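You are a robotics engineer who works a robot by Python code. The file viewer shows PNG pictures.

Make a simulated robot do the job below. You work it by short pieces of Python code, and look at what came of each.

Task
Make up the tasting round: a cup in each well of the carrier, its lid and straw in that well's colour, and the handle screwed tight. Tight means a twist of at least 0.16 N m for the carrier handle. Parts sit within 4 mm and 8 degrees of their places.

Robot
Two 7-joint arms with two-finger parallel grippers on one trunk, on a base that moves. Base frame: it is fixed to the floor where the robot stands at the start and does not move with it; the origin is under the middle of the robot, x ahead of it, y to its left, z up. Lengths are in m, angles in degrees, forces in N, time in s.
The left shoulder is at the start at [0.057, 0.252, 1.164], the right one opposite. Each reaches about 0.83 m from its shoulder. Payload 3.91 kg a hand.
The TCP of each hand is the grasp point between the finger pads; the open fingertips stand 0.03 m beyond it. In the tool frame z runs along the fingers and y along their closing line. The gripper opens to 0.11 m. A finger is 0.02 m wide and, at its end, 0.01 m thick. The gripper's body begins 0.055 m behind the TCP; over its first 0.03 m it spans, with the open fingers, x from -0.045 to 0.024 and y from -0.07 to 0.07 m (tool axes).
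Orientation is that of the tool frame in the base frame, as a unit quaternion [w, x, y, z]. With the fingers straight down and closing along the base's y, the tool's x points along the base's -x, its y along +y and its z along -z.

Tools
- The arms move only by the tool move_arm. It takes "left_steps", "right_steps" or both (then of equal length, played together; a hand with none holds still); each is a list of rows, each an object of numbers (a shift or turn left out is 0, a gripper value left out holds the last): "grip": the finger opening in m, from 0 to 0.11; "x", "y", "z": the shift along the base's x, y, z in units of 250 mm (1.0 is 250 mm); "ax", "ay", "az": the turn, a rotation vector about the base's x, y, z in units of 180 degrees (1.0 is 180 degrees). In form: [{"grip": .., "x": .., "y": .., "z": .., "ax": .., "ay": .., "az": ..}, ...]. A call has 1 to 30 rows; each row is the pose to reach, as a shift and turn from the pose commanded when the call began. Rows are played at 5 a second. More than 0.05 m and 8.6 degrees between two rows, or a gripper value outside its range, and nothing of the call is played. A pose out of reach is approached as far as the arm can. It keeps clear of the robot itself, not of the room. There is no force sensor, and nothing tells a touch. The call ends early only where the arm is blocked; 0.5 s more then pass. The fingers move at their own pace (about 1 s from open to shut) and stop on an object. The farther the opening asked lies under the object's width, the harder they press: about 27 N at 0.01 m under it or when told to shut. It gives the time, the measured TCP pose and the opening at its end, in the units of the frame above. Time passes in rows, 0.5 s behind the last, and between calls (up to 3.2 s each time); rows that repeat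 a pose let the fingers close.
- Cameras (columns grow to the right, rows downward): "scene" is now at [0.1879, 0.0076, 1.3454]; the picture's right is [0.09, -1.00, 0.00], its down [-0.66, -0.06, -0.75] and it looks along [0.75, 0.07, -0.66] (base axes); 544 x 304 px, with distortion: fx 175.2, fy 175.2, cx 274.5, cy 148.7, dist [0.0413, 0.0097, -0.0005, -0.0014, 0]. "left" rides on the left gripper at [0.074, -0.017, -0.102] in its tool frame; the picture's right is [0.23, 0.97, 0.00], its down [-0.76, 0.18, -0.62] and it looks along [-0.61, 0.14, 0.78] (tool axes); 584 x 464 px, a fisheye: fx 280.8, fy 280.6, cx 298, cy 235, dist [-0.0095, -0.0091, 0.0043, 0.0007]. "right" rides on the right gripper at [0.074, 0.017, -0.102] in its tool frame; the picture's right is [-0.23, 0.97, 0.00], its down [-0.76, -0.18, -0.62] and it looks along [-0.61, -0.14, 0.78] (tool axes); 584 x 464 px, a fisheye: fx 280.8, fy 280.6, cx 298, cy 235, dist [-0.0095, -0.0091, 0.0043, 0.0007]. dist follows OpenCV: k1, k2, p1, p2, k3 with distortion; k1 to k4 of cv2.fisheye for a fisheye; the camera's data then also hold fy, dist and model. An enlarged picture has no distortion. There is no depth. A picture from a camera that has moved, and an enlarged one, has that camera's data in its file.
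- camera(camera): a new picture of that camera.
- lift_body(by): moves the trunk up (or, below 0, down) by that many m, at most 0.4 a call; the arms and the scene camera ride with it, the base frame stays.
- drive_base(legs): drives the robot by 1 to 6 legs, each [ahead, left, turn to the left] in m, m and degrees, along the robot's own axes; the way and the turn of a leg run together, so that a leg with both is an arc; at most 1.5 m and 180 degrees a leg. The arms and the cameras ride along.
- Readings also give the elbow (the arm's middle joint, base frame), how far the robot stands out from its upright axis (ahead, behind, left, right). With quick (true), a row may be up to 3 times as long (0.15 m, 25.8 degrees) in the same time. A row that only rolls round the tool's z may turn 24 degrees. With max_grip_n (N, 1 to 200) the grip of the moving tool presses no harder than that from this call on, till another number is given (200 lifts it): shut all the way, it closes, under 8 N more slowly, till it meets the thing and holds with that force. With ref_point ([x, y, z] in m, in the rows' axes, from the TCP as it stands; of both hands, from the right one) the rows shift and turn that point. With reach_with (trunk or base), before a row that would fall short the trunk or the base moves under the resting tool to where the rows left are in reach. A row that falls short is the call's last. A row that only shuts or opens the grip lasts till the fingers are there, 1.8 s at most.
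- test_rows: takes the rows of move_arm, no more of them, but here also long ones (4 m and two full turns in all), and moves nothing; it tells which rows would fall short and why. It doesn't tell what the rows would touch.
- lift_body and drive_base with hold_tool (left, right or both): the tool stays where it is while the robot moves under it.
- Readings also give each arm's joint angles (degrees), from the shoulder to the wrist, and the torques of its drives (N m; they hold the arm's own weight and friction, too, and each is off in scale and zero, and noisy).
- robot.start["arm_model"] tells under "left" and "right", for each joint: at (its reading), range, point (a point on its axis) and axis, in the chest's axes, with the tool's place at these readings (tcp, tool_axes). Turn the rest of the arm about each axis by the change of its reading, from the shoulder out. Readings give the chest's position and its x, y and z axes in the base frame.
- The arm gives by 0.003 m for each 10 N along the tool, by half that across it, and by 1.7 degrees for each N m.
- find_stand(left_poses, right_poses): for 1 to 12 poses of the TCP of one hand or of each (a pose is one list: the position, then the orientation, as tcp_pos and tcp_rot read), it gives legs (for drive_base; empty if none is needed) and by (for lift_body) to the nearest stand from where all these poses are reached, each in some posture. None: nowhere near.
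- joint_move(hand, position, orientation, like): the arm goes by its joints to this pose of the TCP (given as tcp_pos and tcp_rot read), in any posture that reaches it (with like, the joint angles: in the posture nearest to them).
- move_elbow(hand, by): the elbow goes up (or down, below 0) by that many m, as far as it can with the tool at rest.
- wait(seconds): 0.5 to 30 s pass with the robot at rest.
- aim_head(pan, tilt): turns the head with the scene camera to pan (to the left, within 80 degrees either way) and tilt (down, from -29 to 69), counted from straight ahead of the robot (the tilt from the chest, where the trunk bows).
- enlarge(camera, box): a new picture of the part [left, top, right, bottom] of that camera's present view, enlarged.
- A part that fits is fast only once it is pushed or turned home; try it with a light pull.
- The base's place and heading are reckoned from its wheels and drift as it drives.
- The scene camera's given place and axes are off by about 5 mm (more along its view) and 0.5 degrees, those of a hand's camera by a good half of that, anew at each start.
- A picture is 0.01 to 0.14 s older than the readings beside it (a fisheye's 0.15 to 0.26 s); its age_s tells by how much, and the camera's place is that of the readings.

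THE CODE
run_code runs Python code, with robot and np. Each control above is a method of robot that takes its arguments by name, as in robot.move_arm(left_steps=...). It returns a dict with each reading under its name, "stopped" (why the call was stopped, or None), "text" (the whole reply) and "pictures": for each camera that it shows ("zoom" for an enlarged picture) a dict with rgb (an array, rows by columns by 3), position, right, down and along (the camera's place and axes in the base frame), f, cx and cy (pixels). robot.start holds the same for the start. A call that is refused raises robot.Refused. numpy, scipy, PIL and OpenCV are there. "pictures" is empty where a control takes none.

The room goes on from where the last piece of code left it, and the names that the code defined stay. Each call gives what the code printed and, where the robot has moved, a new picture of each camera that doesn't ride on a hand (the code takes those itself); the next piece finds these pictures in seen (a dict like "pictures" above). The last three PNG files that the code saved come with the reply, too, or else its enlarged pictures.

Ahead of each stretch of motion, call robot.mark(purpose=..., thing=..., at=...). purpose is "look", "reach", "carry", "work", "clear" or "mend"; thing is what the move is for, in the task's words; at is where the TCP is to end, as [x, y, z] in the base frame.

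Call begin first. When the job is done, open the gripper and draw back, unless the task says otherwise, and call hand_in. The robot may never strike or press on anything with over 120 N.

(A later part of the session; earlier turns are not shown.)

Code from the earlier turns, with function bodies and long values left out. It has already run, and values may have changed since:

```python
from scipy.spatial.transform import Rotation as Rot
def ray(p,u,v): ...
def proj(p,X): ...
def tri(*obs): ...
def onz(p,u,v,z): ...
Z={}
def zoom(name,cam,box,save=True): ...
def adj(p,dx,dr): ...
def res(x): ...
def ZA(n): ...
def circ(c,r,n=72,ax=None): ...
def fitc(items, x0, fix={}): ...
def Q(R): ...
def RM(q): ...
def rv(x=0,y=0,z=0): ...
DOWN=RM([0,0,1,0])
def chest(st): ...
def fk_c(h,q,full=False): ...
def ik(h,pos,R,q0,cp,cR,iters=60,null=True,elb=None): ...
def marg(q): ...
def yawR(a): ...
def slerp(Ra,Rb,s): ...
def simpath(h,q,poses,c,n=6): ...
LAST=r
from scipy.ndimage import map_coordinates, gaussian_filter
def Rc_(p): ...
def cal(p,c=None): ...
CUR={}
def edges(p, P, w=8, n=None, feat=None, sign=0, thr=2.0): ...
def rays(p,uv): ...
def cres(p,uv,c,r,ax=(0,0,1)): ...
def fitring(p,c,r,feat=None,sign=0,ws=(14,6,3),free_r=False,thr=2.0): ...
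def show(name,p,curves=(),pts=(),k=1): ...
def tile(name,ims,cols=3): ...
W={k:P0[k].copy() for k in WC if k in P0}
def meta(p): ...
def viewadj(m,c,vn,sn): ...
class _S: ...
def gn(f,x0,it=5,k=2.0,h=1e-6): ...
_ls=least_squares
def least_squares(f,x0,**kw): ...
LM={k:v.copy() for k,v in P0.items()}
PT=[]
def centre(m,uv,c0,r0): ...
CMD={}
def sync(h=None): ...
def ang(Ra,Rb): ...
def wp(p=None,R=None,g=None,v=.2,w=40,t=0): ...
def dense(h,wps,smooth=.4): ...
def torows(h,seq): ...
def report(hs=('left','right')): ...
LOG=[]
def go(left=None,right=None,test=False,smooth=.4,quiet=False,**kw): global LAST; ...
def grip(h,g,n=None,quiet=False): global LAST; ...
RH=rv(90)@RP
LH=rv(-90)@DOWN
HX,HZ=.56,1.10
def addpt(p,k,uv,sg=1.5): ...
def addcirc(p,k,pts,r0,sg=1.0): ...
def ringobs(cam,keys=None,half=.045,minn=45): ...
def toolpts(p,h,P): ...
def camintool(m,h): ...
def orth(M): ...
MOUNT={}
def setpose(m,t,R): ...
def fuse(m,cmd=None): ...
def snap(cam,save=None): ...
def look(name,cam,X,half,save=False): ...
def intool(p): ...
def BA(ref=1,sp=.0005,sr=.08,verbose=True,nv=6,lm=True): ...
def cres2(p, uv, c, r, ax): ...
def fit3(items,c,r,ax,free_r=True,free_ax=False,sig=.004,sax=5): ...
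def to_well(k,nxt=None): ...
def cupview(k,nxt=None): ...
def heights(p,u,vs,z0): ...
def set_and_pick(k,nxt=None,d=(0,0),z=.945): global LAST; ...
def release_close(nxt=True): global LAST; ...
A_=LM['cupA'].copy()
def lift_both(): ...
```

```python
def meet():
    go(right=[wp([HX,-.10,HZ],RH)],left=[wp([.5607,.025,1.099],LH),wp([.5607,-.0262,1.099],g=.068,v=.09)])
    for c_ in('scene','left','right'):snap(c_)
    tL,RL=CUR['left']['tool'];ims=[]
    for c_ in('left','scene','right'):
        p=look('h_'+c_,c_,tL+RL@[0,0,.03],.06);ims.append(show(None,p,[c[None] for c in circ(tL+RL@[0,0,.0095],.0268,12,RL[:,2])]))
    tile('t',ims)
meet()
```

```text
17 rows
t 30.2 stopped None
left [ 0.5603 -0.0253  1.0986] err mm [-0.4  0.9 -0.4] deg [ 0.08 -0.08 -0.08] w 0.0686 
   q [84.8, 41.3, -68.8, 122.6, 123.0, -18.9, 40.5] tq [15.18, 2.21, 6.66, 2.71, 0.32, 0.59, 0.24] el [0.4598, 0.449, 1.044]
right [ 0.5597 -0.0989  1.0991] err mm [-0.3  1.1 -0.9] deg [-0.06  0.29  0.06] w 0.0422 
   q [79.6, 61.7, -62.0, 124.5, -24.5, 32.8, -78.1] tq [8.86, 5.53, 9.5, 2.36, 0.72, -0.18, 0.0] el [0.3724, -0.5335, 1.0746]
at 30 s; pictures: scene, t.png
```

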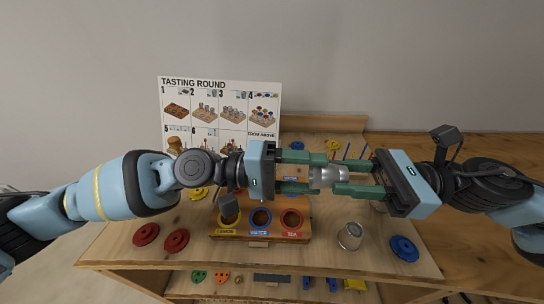

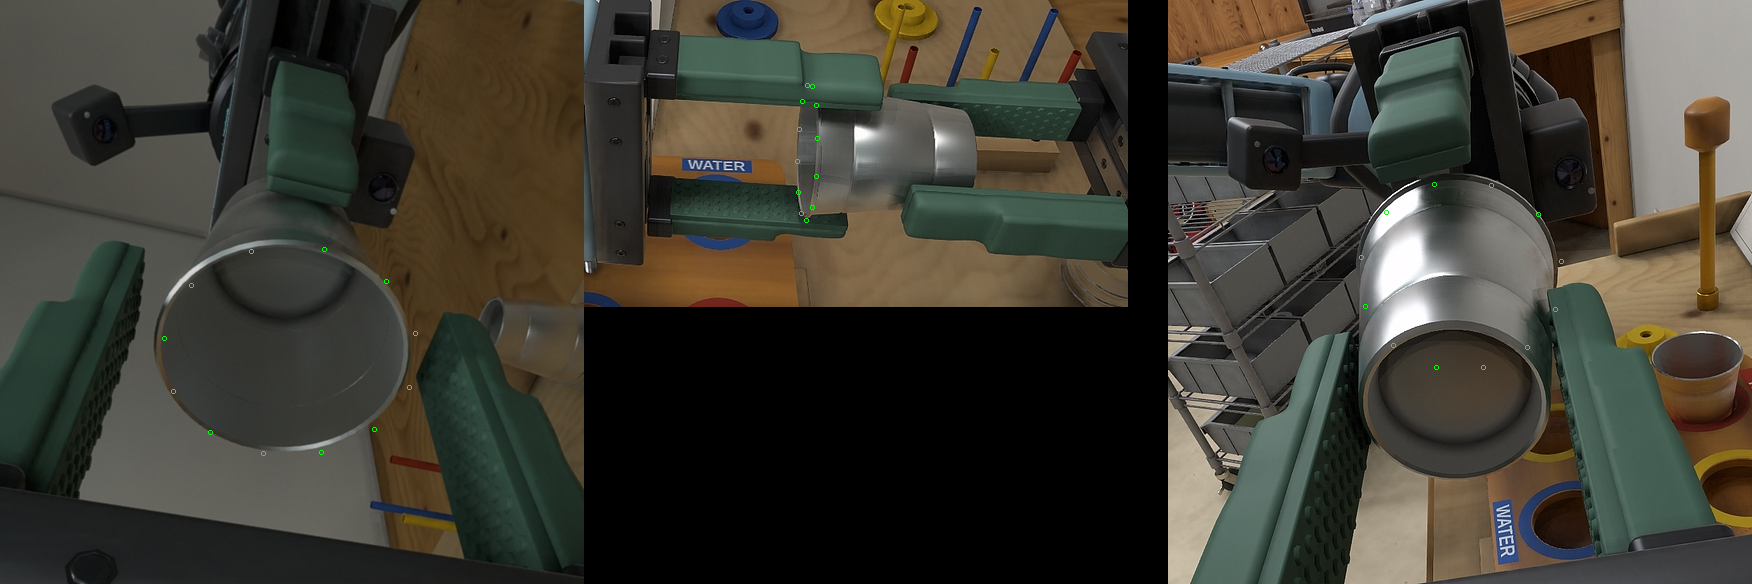

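```python
grip('left',0,12,quiet=True);print(LAST['left_width']);assert .049<LAST['left_width']<.055
N3=A_-[0,0,.0214]
to_well('wFM',N3);cupview('wFM',N3)
```

```text
0.0519
17 rows
t 36.2 stopped None
left [0.6741 0.0709 0.9879] err mm [ 0.4 -1.3  0.9] deg [ 0.11 -0.23  0.23] w 0.0516 
   q [127.6, 20.9, -104.9, 91.8, 102.0, -79.7, 68.6] tq [21.67, 1.48, 7.41, -1.01, 0.05, 0.02, 0.2] el [0.5322, 0.3418, 1.2261]
right [ 0.5579 -0.1597  0.9769] err mm [ 0.6 -0.2 -0.3] deg [ 0.  0. -0.] w 0.0698 
   q [123.1, 42.6, -98.6, 124.3, -86.2, 84.1, -9.1] tq [10.39, -0.1, 9.55, 0.35, -0.11, -0.08, 0.02] el [0.478, -0.4543, 1.1981]
at 36 s; pictures: scene, t.png
```

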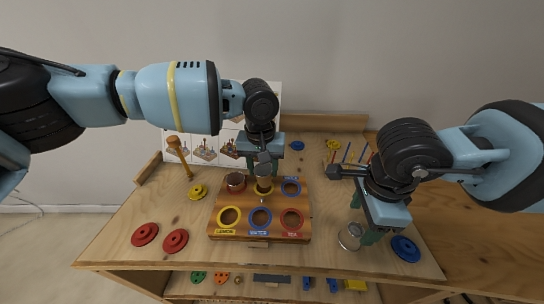

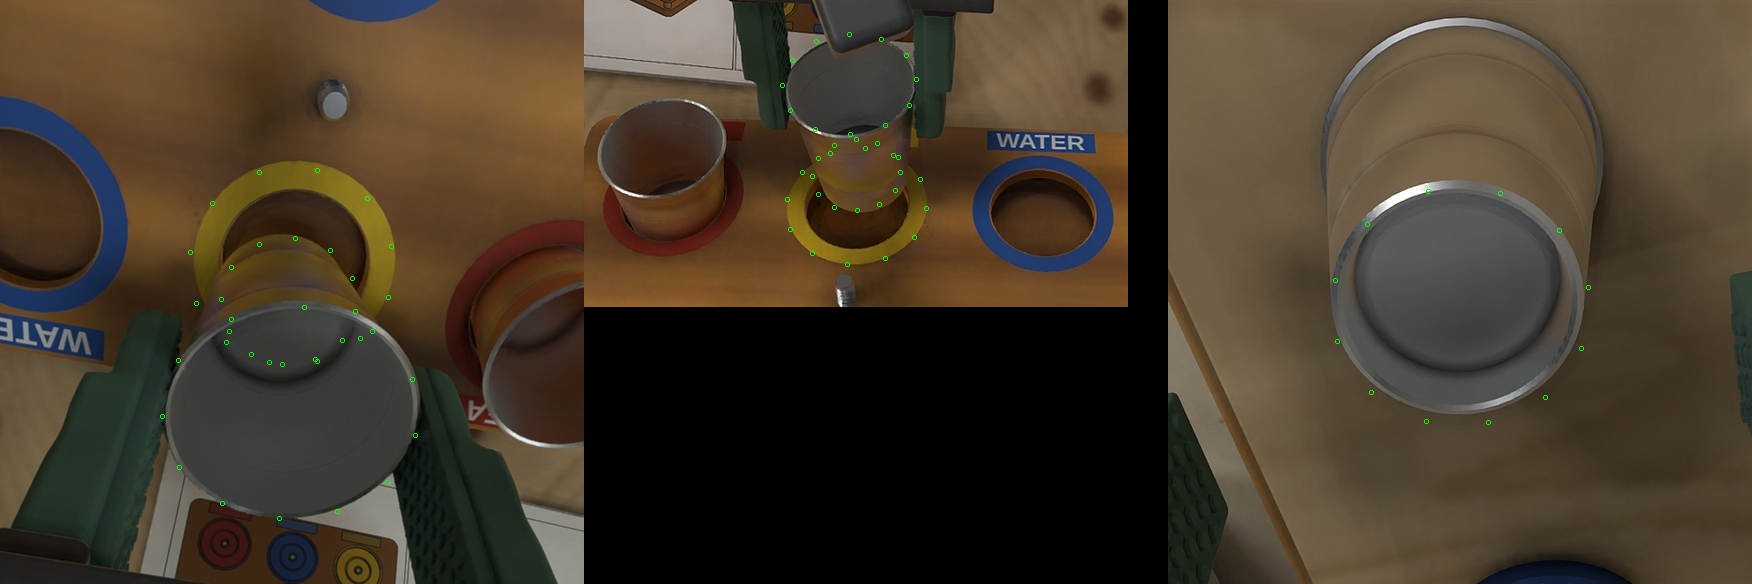

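```python
def set_and_pick(k,nxt=None,d=(0,0),z=.945,R=DOWN):
    w=W[k][:2]+d
    go(left=[wp([w[0],w[1],.97],R,v=.08),wp([w[0],w[1],z],v=.04)],right=None if nxt is None else [wp([nxt[0],nxt[1],nxt[2]+.0057],g=.058,v=.07)])
    robot.mark(purpose='clear',thing='cup',at=[float(v) for v in CMD['left'][0]])
set_and_pick('wFM',N3,(0,.0005),R=rv(2.5)@DOWN)
for c_ in('scene','left','right'):snap(c_)
cupview('wFM',N3)
```

```text
7 rows
t 38.2 stopped None
left [0.6747 0.0714 0.9442] err mm [ 1.  -1.3 -0.8] deg [-0.09 -0.    0.11] w 0.0516 
   q [124.6, 19.0, -108.3, 90.7, 98.9, -77.3, 69.5] tq [20.85, 1.36, 7.13, -0.86, 0.09, -0.02, 0.24] el [0.5404, 0.3323, 1.2065]
right [ 0.5568 -0.1595  0.9282] err mm [-0.5  0.   0.3] deg [-0.08  0.08 -0.  ] w 0.0581 
   q [117.7, 42.1, -101.7, 123.8, -93.2, 80.7, -8.5] tq [11.04, 0.09, 9.51, 0.92, 0.06, 0.0, -0.01] el [0.4813, -0.4554, 1.1666]
at 38 s; pictures: scene, t.png
```

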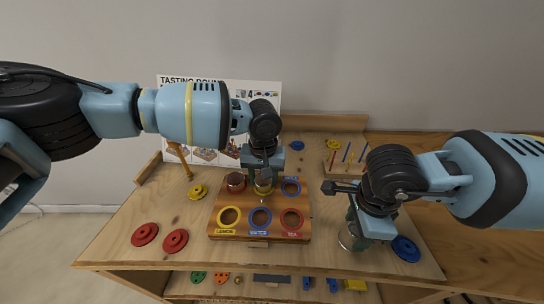

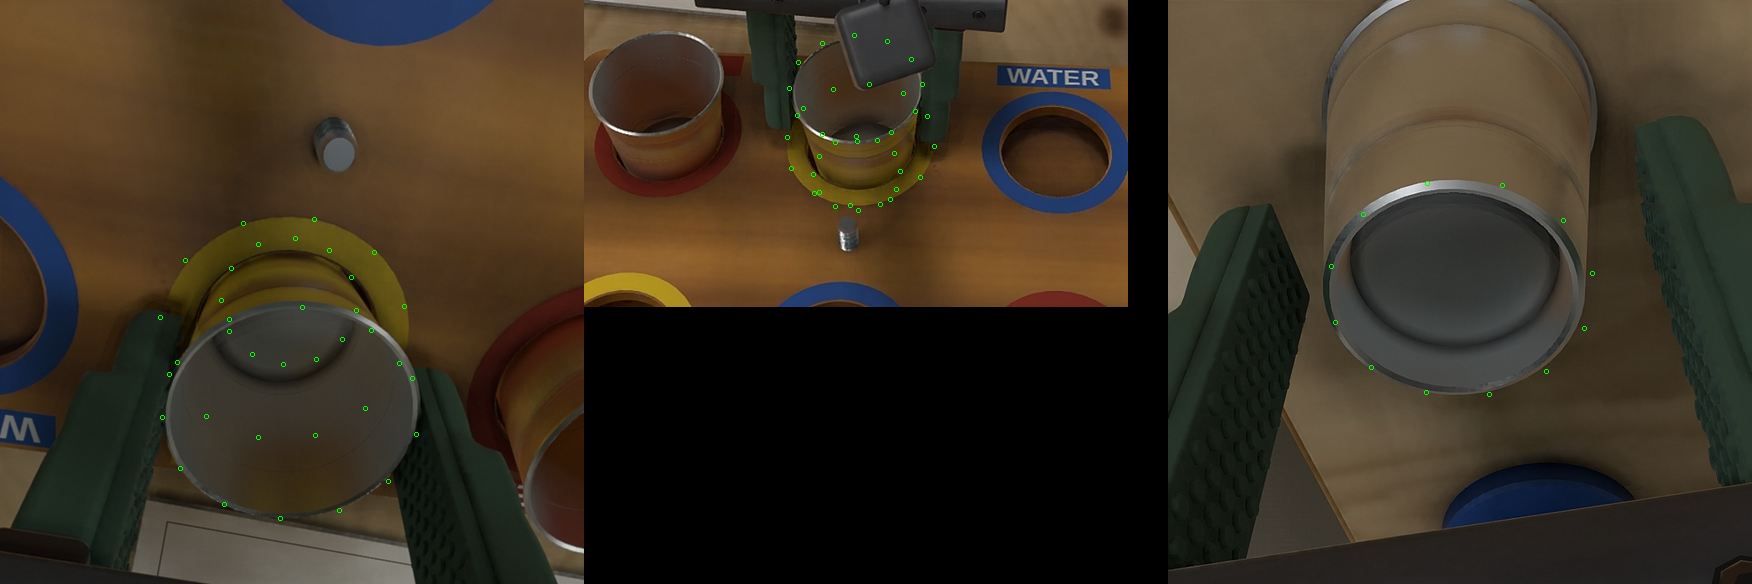

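```python
release_close();assert .039<LAST['right_width']<.045
def lift_meet(dz=0):
    robot.mark(purpose='carry',thing='cup',at=[HX,-.10,HZ])
    l=CMD['left'][0];r=CMD['right'][0]
    go(left=[wp([l[0],l[1],.975],v=.08),wp([l[0]-.005,l[1],1.02],g=.075,v=.1),wp([.5607,.025,1.0995+dz],LH),wp([.5607,-.0262,1.0995+dz],g=.068,v=.09)],
       right=[wp(r+[0,0,.025],v=.06),wp(r+[0,0,.085],v=.12),wp([HX,-.10,HZ],RH)])
    for c_ in('scene','left','right'):snap(c_)
    tL,RL=CUR['left']['tool'];ims=[]
    for c_ in('left','scene','right'):
        p=look('h_'+c_,c_,tL+RL@[0,0,.03],.06);ims.append(show(None,p,[c[None] for c in circ(tL+RL@[0,0,.0095],.0268,12,RL[:,2])]))
    tile('t',ims)
lift_meet()
```

```text
widths 0.0664 0.0419 None
21 rows
t 44.6 stopped None
left [ 0.5609 -0.027   1.0973] err mm [ 0.2 -0.8 -2.2] deg [-0.   -0.16  0.  ] w 0.0678 
   q [87.8, 42.1, -72.2, 123.0, 127.8, -16.6, 36.7] tq [16.36, 1.74, 6.89, 2.13, 0.29, 0.54, 0.23] el [0.4639, 0.4528, 1.0525]
right [ 0.5603 -0.0994  1.1011] err mm [0.3 0.6 1.1] deg [-0.    0.34 -0.11] w 0.0418 
   q [79.1, 61.6, -60.8, 124.6, -25.4, 32.9, -76.9] tq [8.79, 5.35, 9.57, 2.26, 0.75, -0.21, -0.02] el [0.3709, -0.5324, 1.0725]
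at 45 s; pictures: scene, t.png
```

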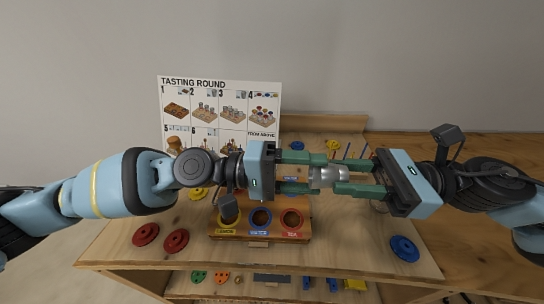

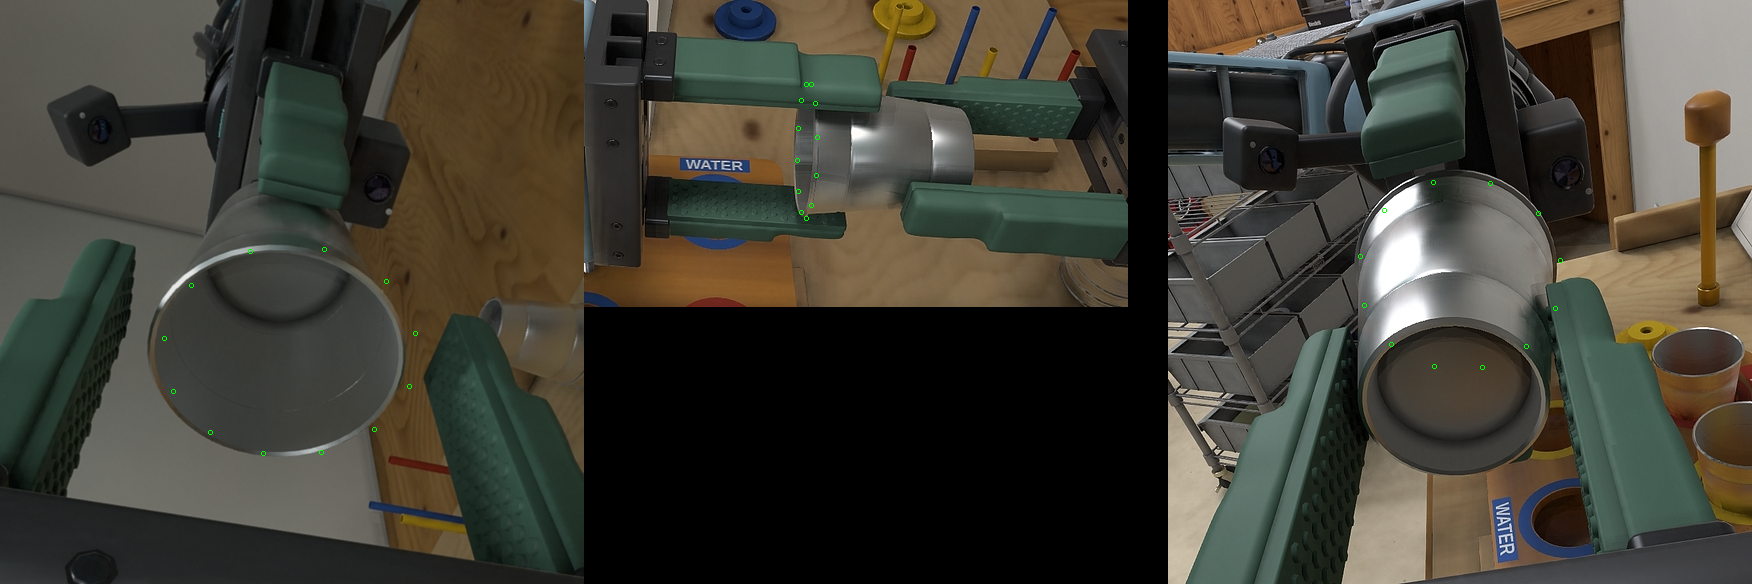

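```python
def close_at(h,d,n):
    global LAST
    row=dict(x=d[0]/.25,y=d[1]/.25,z=d[2]/.25)
    LAST=robot.move_arm(**{h+'_steps':[row,dict(row,grip=0)]},max_grip_n=n);CMD[h][0]=CMD[h][0]+d;CMD[h][2]=0;print('width',LAST[h+'_width'],LAST['stopped'])
close_at('left',np.array([0,0,.0025]),12);assert .049<LAST['left_width']<.055
B_=LM['cupB'].copy()
to_well('wFR',B_);cupview('wFR',B_)
```

```text
width 0.0521 None
17 rows
t 50.7 stopped None
left [ 0.6763 -0.0108  0.9879] err mm [ 0.1 -1.1  0.9] deg [-0.11 -0.11  0.11] w 0.0515 
   q [131.0, 5.8, -112.0, 80.3, 110.8, -73.9, 68.7] tq [20.94, 2.84, 6.34, -1.86, 0.0, -0.03, 0.16] el [0.5401, 0.2556, 1.2503]
right [ 0.6637 -0.2714  0.9983] err mm [-0.7  0.8 -0.3] deg [ 0.24 -0.08 -0.  ] w 0.0699 
   q [115.1, 50.8, -87.6, 102.1, -88.5, 92.8, -38.7] tq [11.5, 0.31, 10.53, 0.3, -0.03, -0.07, -0.06] el [0.4491, -0.4947, 1.1732]
at 51 s; pictures: scene, t.png
```

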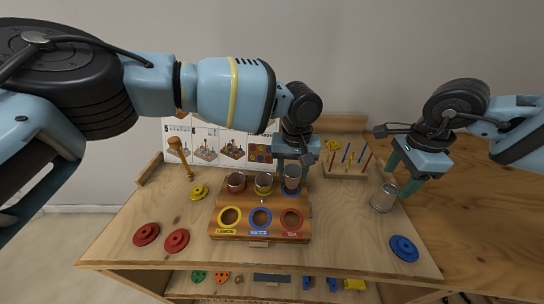

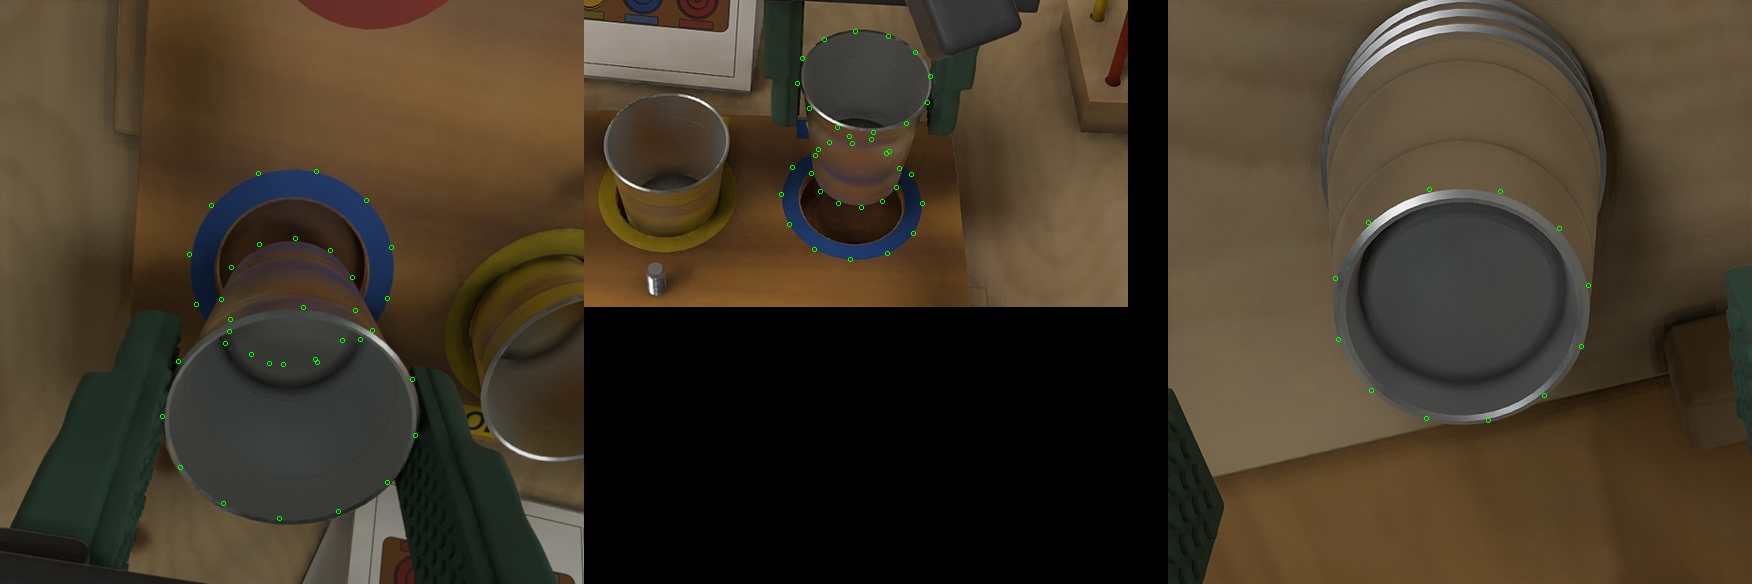

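```python
addcirc(Z['n_right'],'cupB',[(1334-1168,303),(1590-1168,303),(1462-1168,190),(1462-1168,424),(1372-1168,220),(1552-1168,220),(1372-1168,388),(1552-1168,388)],.019,2)
S=cal(dict(Z['Sstr'],cam='scene'))
LM['blu2']=onz(S,77,106,.8795);LM['yel2']=onz(S,265,103,.8795);print(LM['blu2'],LM['yel2'])
tile('t0',[show(None,CUR['left']),show(None,CUR['right'])])
a=[]
for c_ in('left','scene','right'):
  for k in('blu2','yel2'):
    try:p=look(k+'_'+c_,c_,LM[k],.05);a.append(show(None,p,[LM[k][None]]))
    except Exception as e:print(c_,k,e)
tile('t',a,2)
```

```text
cupB right [ 0.6645 -0.2722  0.9436] 0.01898340478803987 0.07044525876656972
[ 0.9145 -0.0351  0.8795] [ 0.93   -0.1821  0.8795]
right blu2 -63 is not a number from 0 to 464
at 51 s; pictures: t0.png, t.png
```

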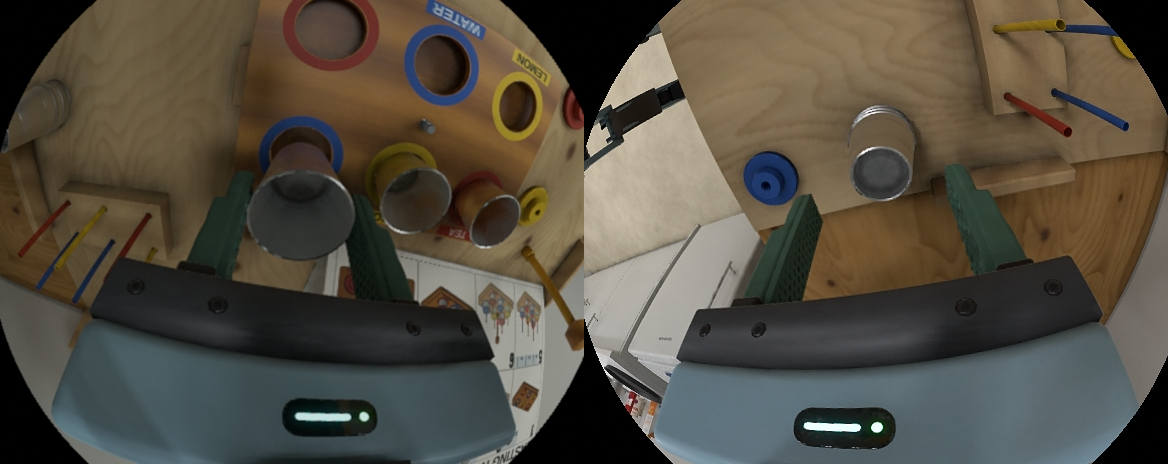

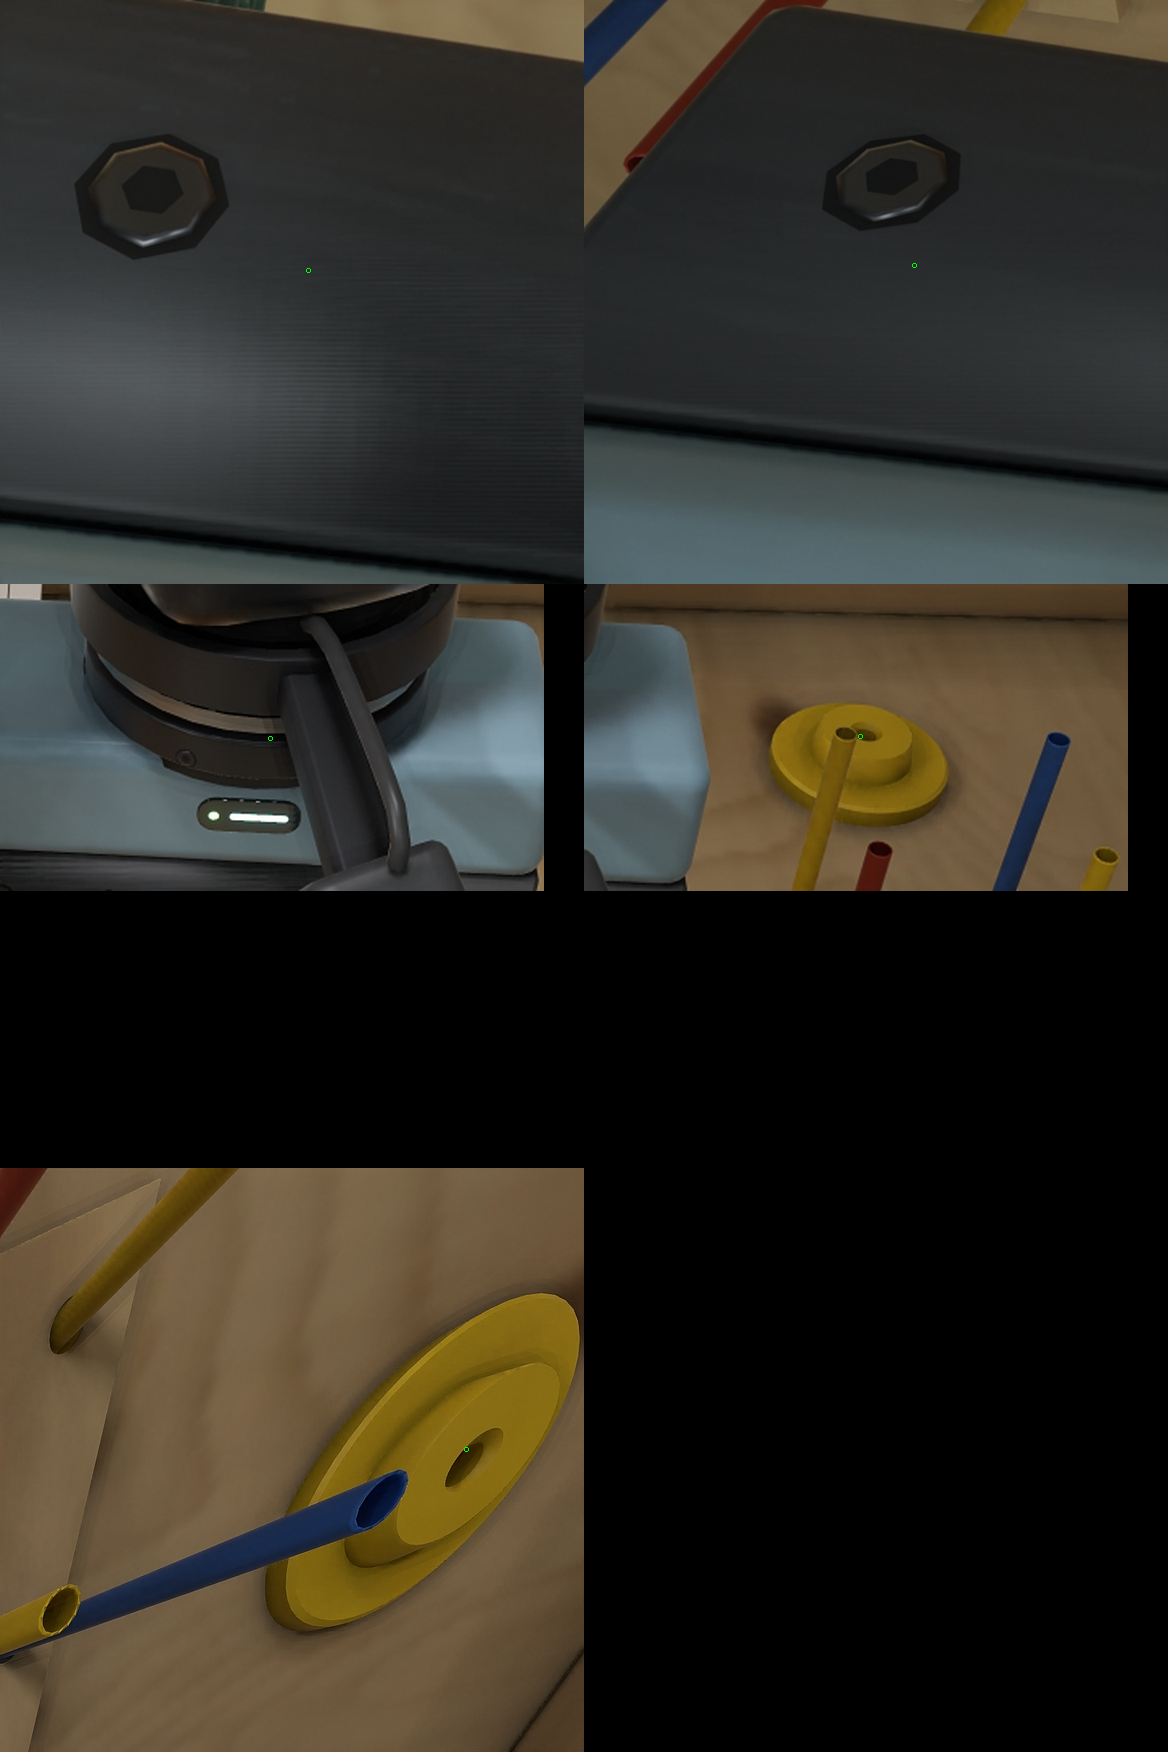

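```python
addpt(Z['yel2_right'],'yel2',(474,1457-1168),2);addpt(Z['yel2_scene'],'yel2',(864-584,732-584),2)
m=dict(meta(Z['Sstr']),cam='scene',view='0S',stand=0);PT.append((m,'yel2',np.array([265,103.]),1.));PT.append((m,'blu2',np.array([77,106.]),1.))
ringobs('left',['wNR','wNM','wNL'])
look('blu1_r2','right',LM['blu1'],.04,True)
set_and_pick('wFR',B_,(0,.0005))
release_close();assert .039<LAST['right_width']<.045
lift_both()
```

```text
left wNR [-0.3  0.3] 30.91 74 0.03
left wNM [-0.1  0.4] 30.87 89 0.03
left wNL [-0.   0.3] 31.02 89 0.07
7 rows
t 52.5 stopped None
left [ 0.6761 -0.0092  0.945 ] err mm [-0.1 -0.   0. ] deg [-0.11 -0.23  0.11] w 0.0515 
   q [128.3, 4.8, -115.8, 80.3, 109.3, -69.1, 69.0] tq [20.78, 1.99, 6.27, -2.23, 0.05, 0.0, 0.2] el [0.544, 0.2516, 1.236]
right [ 0.6655 -0.2725  0.9481] err mm [ 1.1 -0.3 -1.2] deg [-0.16  0.16 -0.  ] w 0.058 
   q [111.0, 50.6, -90.4, 101.9, -92.5, 87.9, -38.8] tq [11.76, 1.46, 10.42, 1.0, -0.02, 0.0, -0.02] el [0.4491, -0.4926, 1.1521]
widths 0.0656 0.0423 None
at 56 s; pictures: scene, blu1_r2.png, t.png
```

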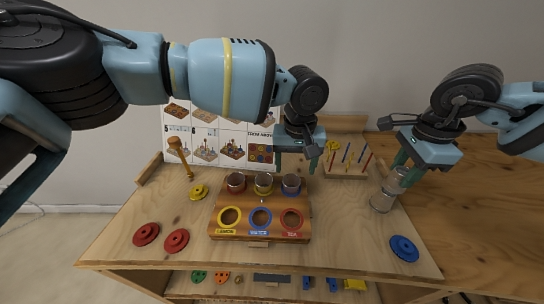

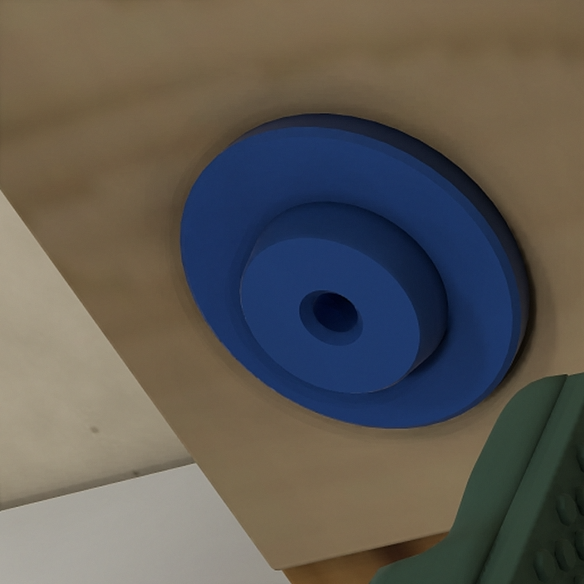

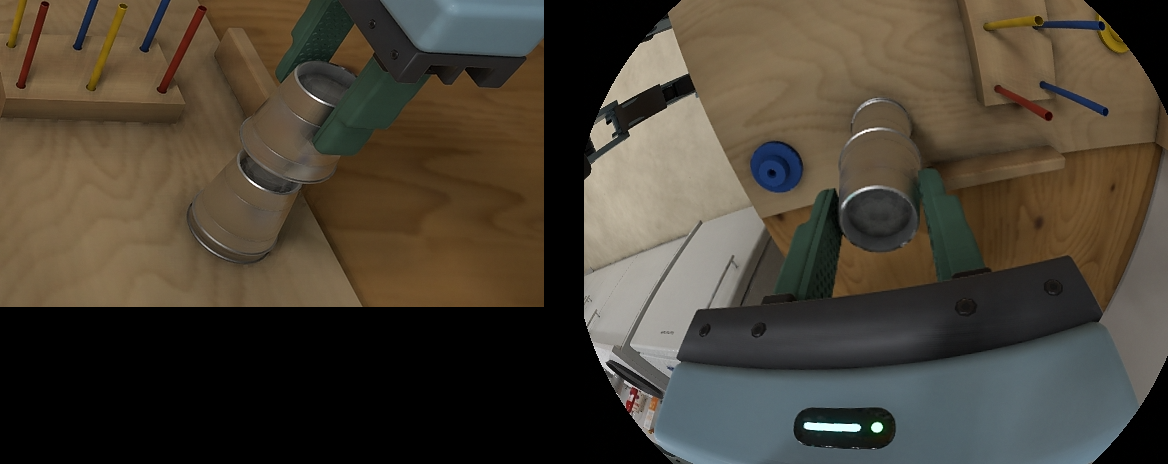

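```python
addpt(Z['blu1_r2'],'blu1',(331,318),1.5)
def rimfit(p,c,r=.0268,ax=(0,0,1),ws=(16,6,3),fixz=True):
    # bright rim, outer edge; p may be in the tool frame
    c=np.array(c,float)
    for w in ws:
        uv=ridge(p,circ(c,r-.0005,90,ax),w);q=cal(p)
        e1=np.cross(ax,[0,1.,0]);e1/=np.linalg.norm(e1);e2=np.cross(ax,e1)
        s=_ls(lambda x:cres(q,uv,c+x[0]*e1+x[1]*e2,r-.0005,ax)*1000,[0,0],loss='cauchy',f_scale=.2,x_scale=.001);c=c+s.x[0]*e1+s.x[1]*e2
    ok=np.abs(s.fun)<.4;return c,uv[ok]
def ridge(p,P,w):
    uv=proj(cal(p),P);t=np.gradient(uv,axis=0);t/=np.linalg.norm(t,axis=1)[:,None];nr=np.stack([t[:,1],-t[:,0]],1)
    g=p['rgb'].astype(float)[...,2];img=gaussian_filter(g,1.2)-gaussian_filter(g,4);s=np.arange(-w,w+.01,.25);out=[];H,W_=img.shape
    for a,b in zip(uv[1:-1],nr[1:-1]):
        xy=a+np.outer(s,b)
        if xy.min()<1 or xy[:,0].max()>W_-2 or xy[:,1].max()>H-2:continue
        pr=map_coordinates(img,[xy[:,1],xy[:,0]],order=1);i=pr.argmax()
        if 0<i<len(s)-1 and pr[i]>2:out.append(xy[i])
    return np.array(out)
def handview():
    for c_ in('scene','left'):snap(c_)
    tL,RL=CUR['left']['tool'];p=intool(look('h_left','left',tL+RL@[0,0,.03],.06))
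    c,uv=rimfit(p,[0,0,.0095]);print('rim in tool',c*1000,len(uv))
    tile('t',[show(None,p,[],[uv]),show(None,look('a','scene',tL+RL@[0,0,.03],.06))]);return RL@[0,c[1],0]
go(right=[wp([HX,-.10,HZ],RH)],left=[wp([.5607,.025,1.1],LH),wp([.5607,-.0262,1.1],g=.068,v=.09)])
d=handview();print(d)
```

```text
17 rows
t 59.9 stopped None
left [ 0.5606 -0.0259  1.099 ] err mm [-0.1  0.3 -1. ] deg [ 0.   -0.16  0.16] w 0.0676 
   q [89.8, 42.5, -74.5, 122.9, 131.8, -15.2, 33.3] tq [16.41, 1.59, 6.99, 1.87, 0.26, 0.51, 0.22] el [0.4655, 0.4567, 1.0641]
right [ 0.5595 -0.0995  1.1008] err mm [-0.5  0.5  0.8] deg [0.11 0.34 0.  ] w 0.0423 
   q [75.7, 60.6, -57.2, 124.6, -28.6, 33.5, -74.3] tq [8.74, 5.65, 9.58, 2.46, 0.77, -0.25, -0.03] el [0.3687, -0.5306, 1.0622]
rim in tool [-0.4725 -1.5783  9.5   ] 63
[-0.      0.      0.0016]
at 60 s; pictures: scene, t.png
```

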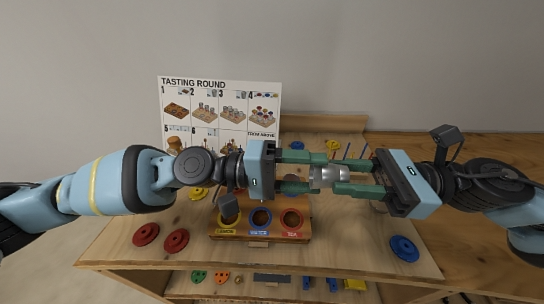

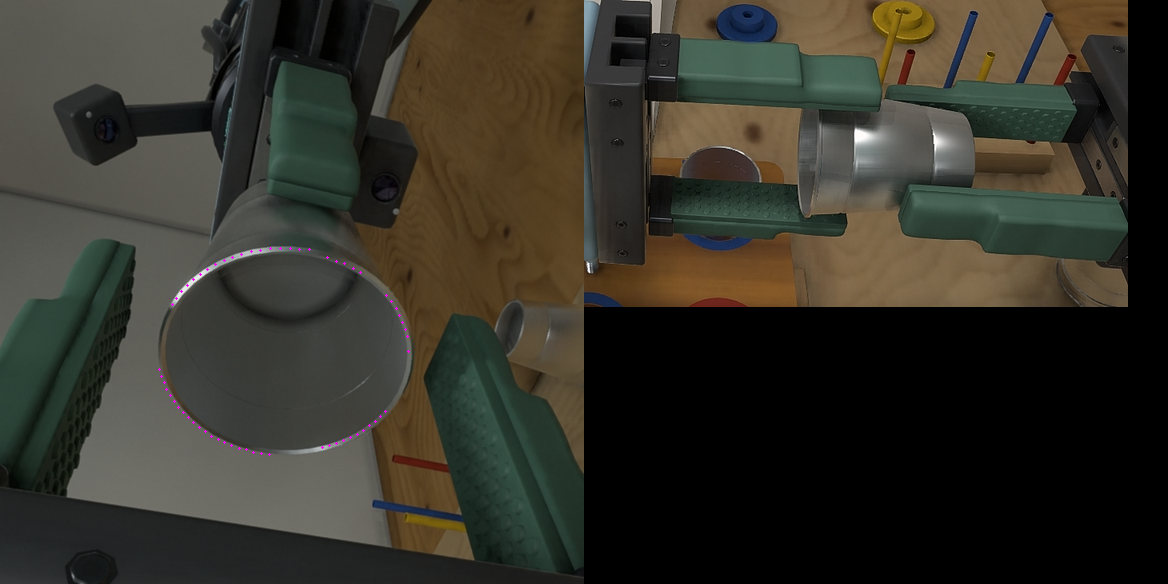

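```python
close_at('left',np.array([0,0,.0013]),12);assert .049<LAST['left_width']<.055
N=B_-[0,0,.0107]
to_well('wNL',N);cupview('wNL',N)
```

```text
width 0.0525 None
17 rows
t 65.9 stopped None
left [0.5758 0.151  0.9858] err mm [ 0.5 -0.2 -1.2] deg [0.11 0.11 0.11] w 0.0517 
   q [136.6, 37.3, -114.9, 119.8, 101.0, -72.4, 77.2] tq [16.35, 0.14, 6.76, -1.54, 0.19, -0.11, 0.14] el [0.482, 0.4331, 1.2666]
right [ 0.6646 -0.2723  0.9878] err mm [ 0.2 -0.1 -0.1] deg [ 0.16  0.16 -0.08] w 0.0702 
   q [112.6, 50.8, -86.5, 101.7, -89.9, 92.6, -39.2] tq [12.17, 0.89, 10.65, 0.71, 0.15, -0.03, -0.03] el [0.4475, -0.4933, 1.1659]
at 66 s; pictures: scene, t.png
```

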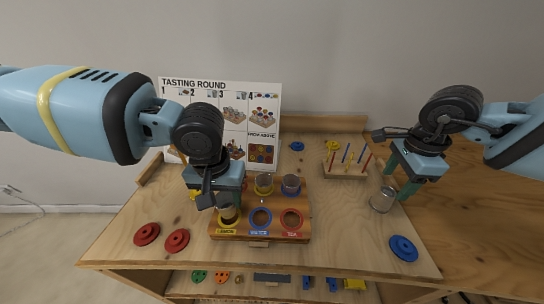

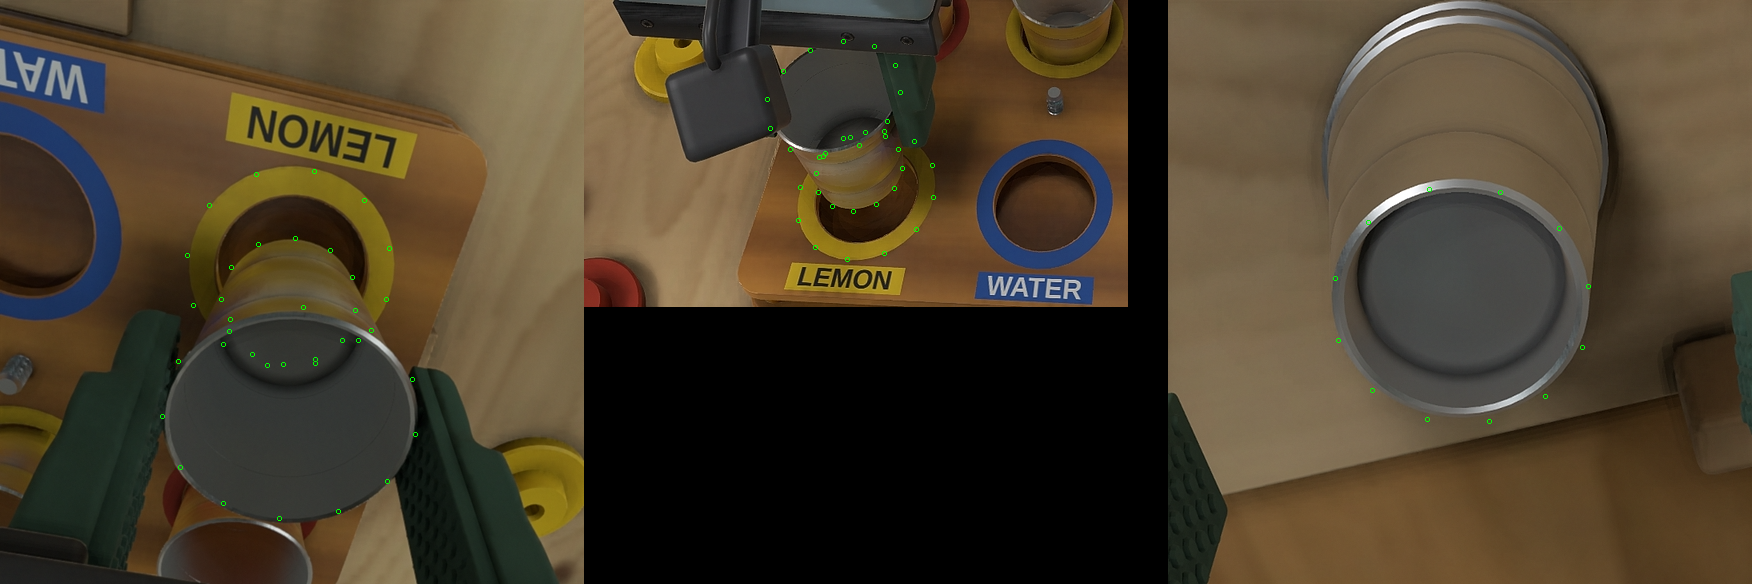

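```python
set_and_pick('wNL',N-[0,0,.0005],(-.0007,.0002))
release_close();assert .039<LAST['right_width']<.045
def lift_meet(dz=0):
    robot.mark(purpose='carry',thing='cup',at=[HX,-.10,HZ])
    l=CMD['left'][0];r=CMD['right'][0]
    go(left=[wp([l[0],l[1],.975],v=.08),wp([l[0],l[1],1.02],g=.075,v=.1),wp([.5607,.025,1.1+dz],LH),wp([.5607,-.0262,1.1+dz],g=.068,v=.09)],
       right=[wp(r+[0,0,.025],v=.06),wp(r+[0,0,.09],v=.12),wp([HX,-.10,HZ],RH)])
    return handview()
d=lift_meet(.001);print(d)
```

```text
7 rows
t 67.5 stopped None
left [0.5749 0.1497 0.9449] err mm [ 0.3 -1.7 -0.1] deg [0.11 0.11 0.23] w 0.0517 
   q [131.9, 36.4, -117.1, 119.6, 95.4, -69.2, 79.2] tq [16.48, 0.16, 6.26, -1.12, 0.01, 0.02, 0.13] el [0.4931, 0.4266, 1.2429]
right [ 0.6625 -0.2719  0.9375] err mm [-1.9  0.3 -0.6] deg [-0.24  0.24 -0.08] w 0.0581 
   q [107.6, 50.4, -88.4, 101.6, -94.5, 87.9, -38.9] tq [11.91, 1.95, 10.37, 1.24, -0.01, 0.01, -0.01] el [0.4486, -0.4897, 1.1433]
widths 0.066 0.0423 None
21 rows
t 73.9 stopped None
left [ 0.5603 -0.0274  1.1011] err mm [-0.4 -1.2  0.1] deg [0.16 0.16 0.  ] w 0.0679 
   q [92.1, 42.8, -76.9, 122.8, 137.2, -14.3, 29.0] tq [16.22, 1.1, 7.43, 1.74, 0.3, 0.37, 0.17] el [0.466, 0.4554, 1.0711]
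right [ 0.5604 -0.1014  1.1004] err mm [ 0.4 -1.4  0.4] deg [ 0.    0.   -0.46] w 0.0423 
   q [72.9, 59.9, -53.9, 124.5, -31.3, 34.4, -72.1] tq [8.88, 6.09, 9.36, 2.53, 0.74, -0.27, -0.02] el [0.3672, -0.5263, 1.0537]
rim in tool [-0.9317 -0.3368  9.5   ] 66
[ 0.     -0.      0.0003]
at 74 s; pictures: scene, t.png
```

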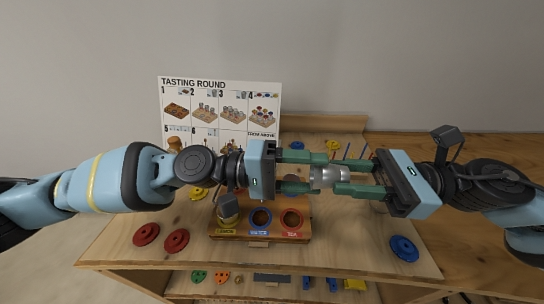

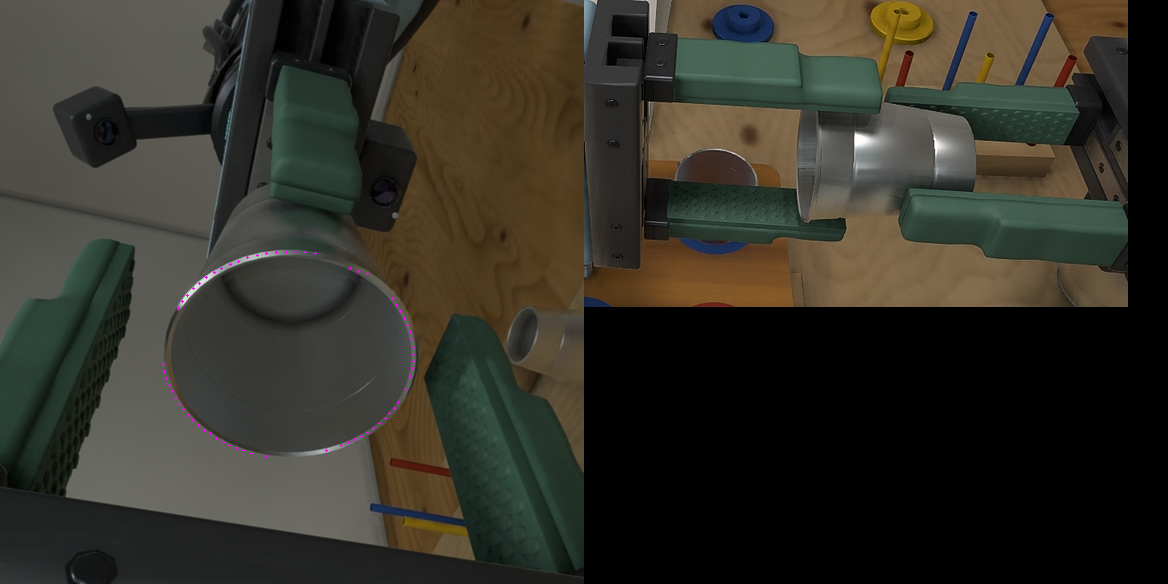

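```python
grip('left',0,12,quiet=True);print(LAST['left_width']);assert .049<LAST['left_width']<.055
N=B_-[0,0,.0225]
to_well('wNM',N);cupview('wNM',N)
```

```text
0.0525
17 rows
t 80.1 stopped None
left [0.578  0.0709 0.9858] err mm [ 0.2  1.7 -1.2] deg [0.   0.11 0.11] w 0.052 
   q [145.2, 18.9, -122.9, 113.3, 111.7, -60.5, 80.2] tq [17.15, 1.26, 6.39, -2.59, 0.19, -0.11, 0.22] el [0.5038, 0.3337, 1.3166]
right [ 0.6642 -0.2717  0.9736] err mm [-0.2  0.5 -2.5] deg [-0.    0.16 -0.  ] w 0.07 
   q [109.5, 50.8, -83.9, 102.4, -92.2, 93.2, -38.9] tq [11.7, 1.77, 10.44, 0.99, -0.02, -0.05, -0.03] el [0.448, -0.4937, 1.1484]
at 80 s; pictures: scene, t.png
```

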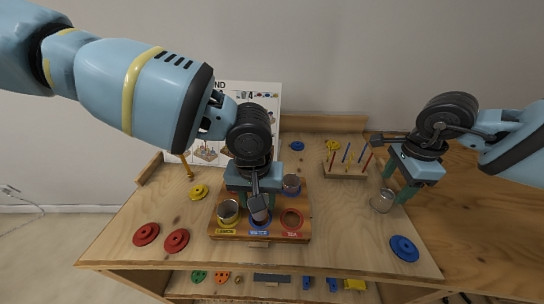

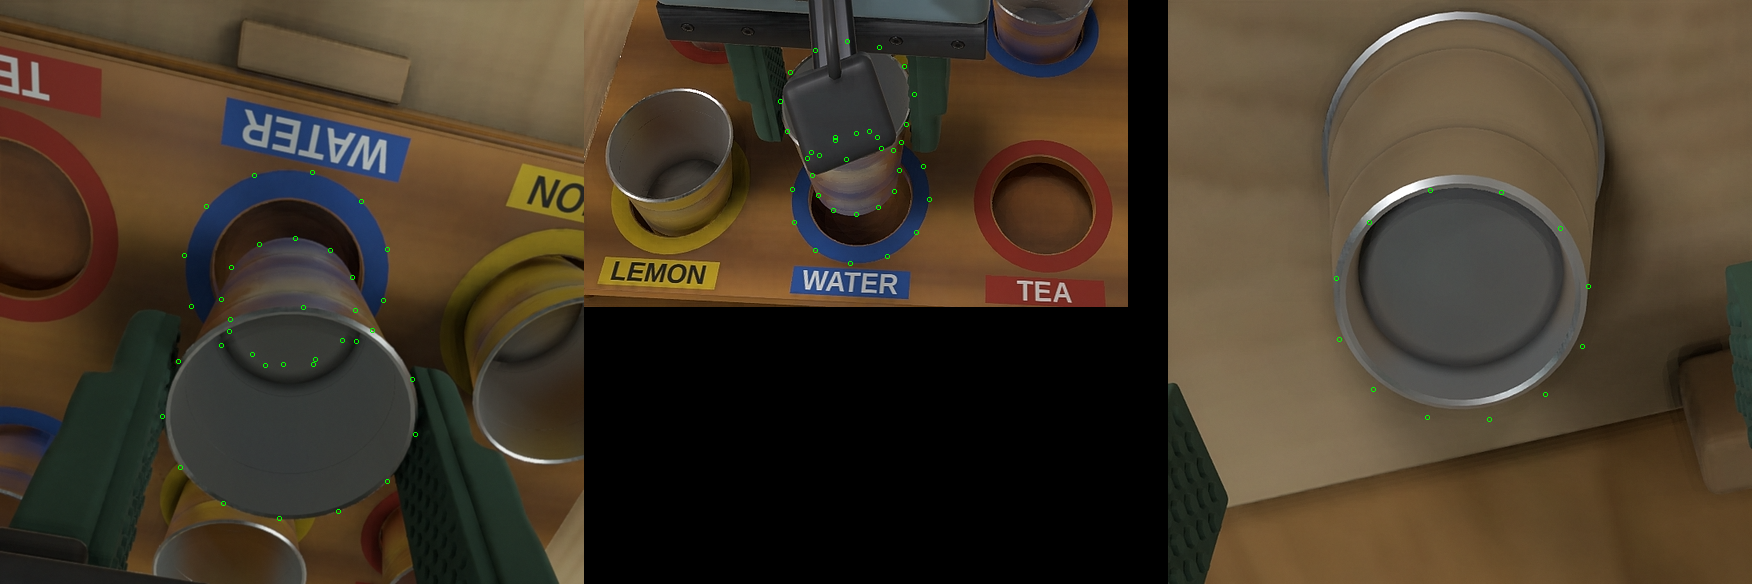

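```python
for h in('left','right'):
    E=[];pv=None
    for r,c in LOG:
        if pv is None or np.linalg.norm(c[h][0]-pv)>1e-4:E.append(np.r_[(np.array(r[h+'_tcp_pos'])-c[h][0])*1000,np.degrees(Rot.from_matrix(RM(r[h+'_tcp_rot'])@c[h][1].T).as_rotvec())])
        pv=c[h][0]
    E=np.array(E);print(h,len(E),E.mean(0).round(2),E.std(0).round(2))
def fuse(m,cmd=None,cR_=None):
    h=m['cam'];t,R=m['tcp'][h];a,B=MOUNT[h];Rcam=Rc_(m)@B.T;tc=m['position']-Rcam@a
    R=orth(R+Rcam);t=.55*t+.45*tc
    if cmd is not None and np.linalg.norm(t-cmd)<.0035:
        t=.25*t+.75*cmd
        if ang(R,CMD[h][1])<.7:R=orth(.7*R+.3*CMD[h][1])
    setpose(m,t,R)
set_and_pick('wNM',N,(0,0))
release_close();assert .039<LAST['right_width']<.045
d=lift_meet(.001);print(d)
```

```text
left 19 [-0.05 -0.41 -0.4  -0.02 -0.08  0.05] [0.6  0.8  0.86 0.11 0.14 0.12]
right 19 [-0.12  0.21 -0.26 -0.04  0.11 -0.14] [0.73 0.74 0.77 0.13 0.15 0.16]
7 rows
t 82.1 stopped None
left [0.5779 0.0689 0.9435] err mm [ 0.1 -0.3 -1.5] deg [0.   0.11 0.11] w 0.052 
   q [141.8, 16.7, -126.3, 112.8, 107.5, -56.2, 82.4] tq [16.83, 0.98, 5.17, -2.0, -0.02, -0.02, 0.21] el [0.5135, 0.324, 1.2986]
right [ 0.6654 -0.2726  0.926 ] err mm [ 1.  -0.4 -0.8] deg [-0.08  0.24 -0.16] w 0.058 
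   q [104.9, 50.4, -85.6, 101.6, -96.2, 88.7, -39.1] tq [11.58, 2.29, 10.39, 1.44, 0.02, -0.02, -0.01] el [0.4489, -0.4897, 1.1287]
widths 0.0661 0.0426 None
21 rows
t 88.5 stopped None
left [ 0.5603 -0.0265  1.1009] err mm [-0.4 -0.3 -0.1] deg [ 0.   -0.32  0.  ] w 0.0678 
   q [92.2, 42.9, -77.0, 122.8, 137.3, -14.1, 28.7] tq [16.05, 1.18, 7.5, 1.66, 0.44, 0.35, 0.15] el [0.4649, 0.4562, 1.072]
right [ 0.5591 -0.1     1.101 ] err mm [-0.9  0.   1. ] deg [ 0.06  0.29 -0.06] w 0.0425 
   q [71.6, 59.5, -52.1, 124.8, -33.1, 34.8, -70.1] tq [8.72, 5.98, 9.44, 2.58, 0.77, -0.32, -0.01] el [0.369, -0.5245, 1.0504]
rim in tool [ 1.1926 -0.5809  9.5   ] 65
[-0.     -0.      0.0006]
at 89 s; pictures: scene, t.png
```

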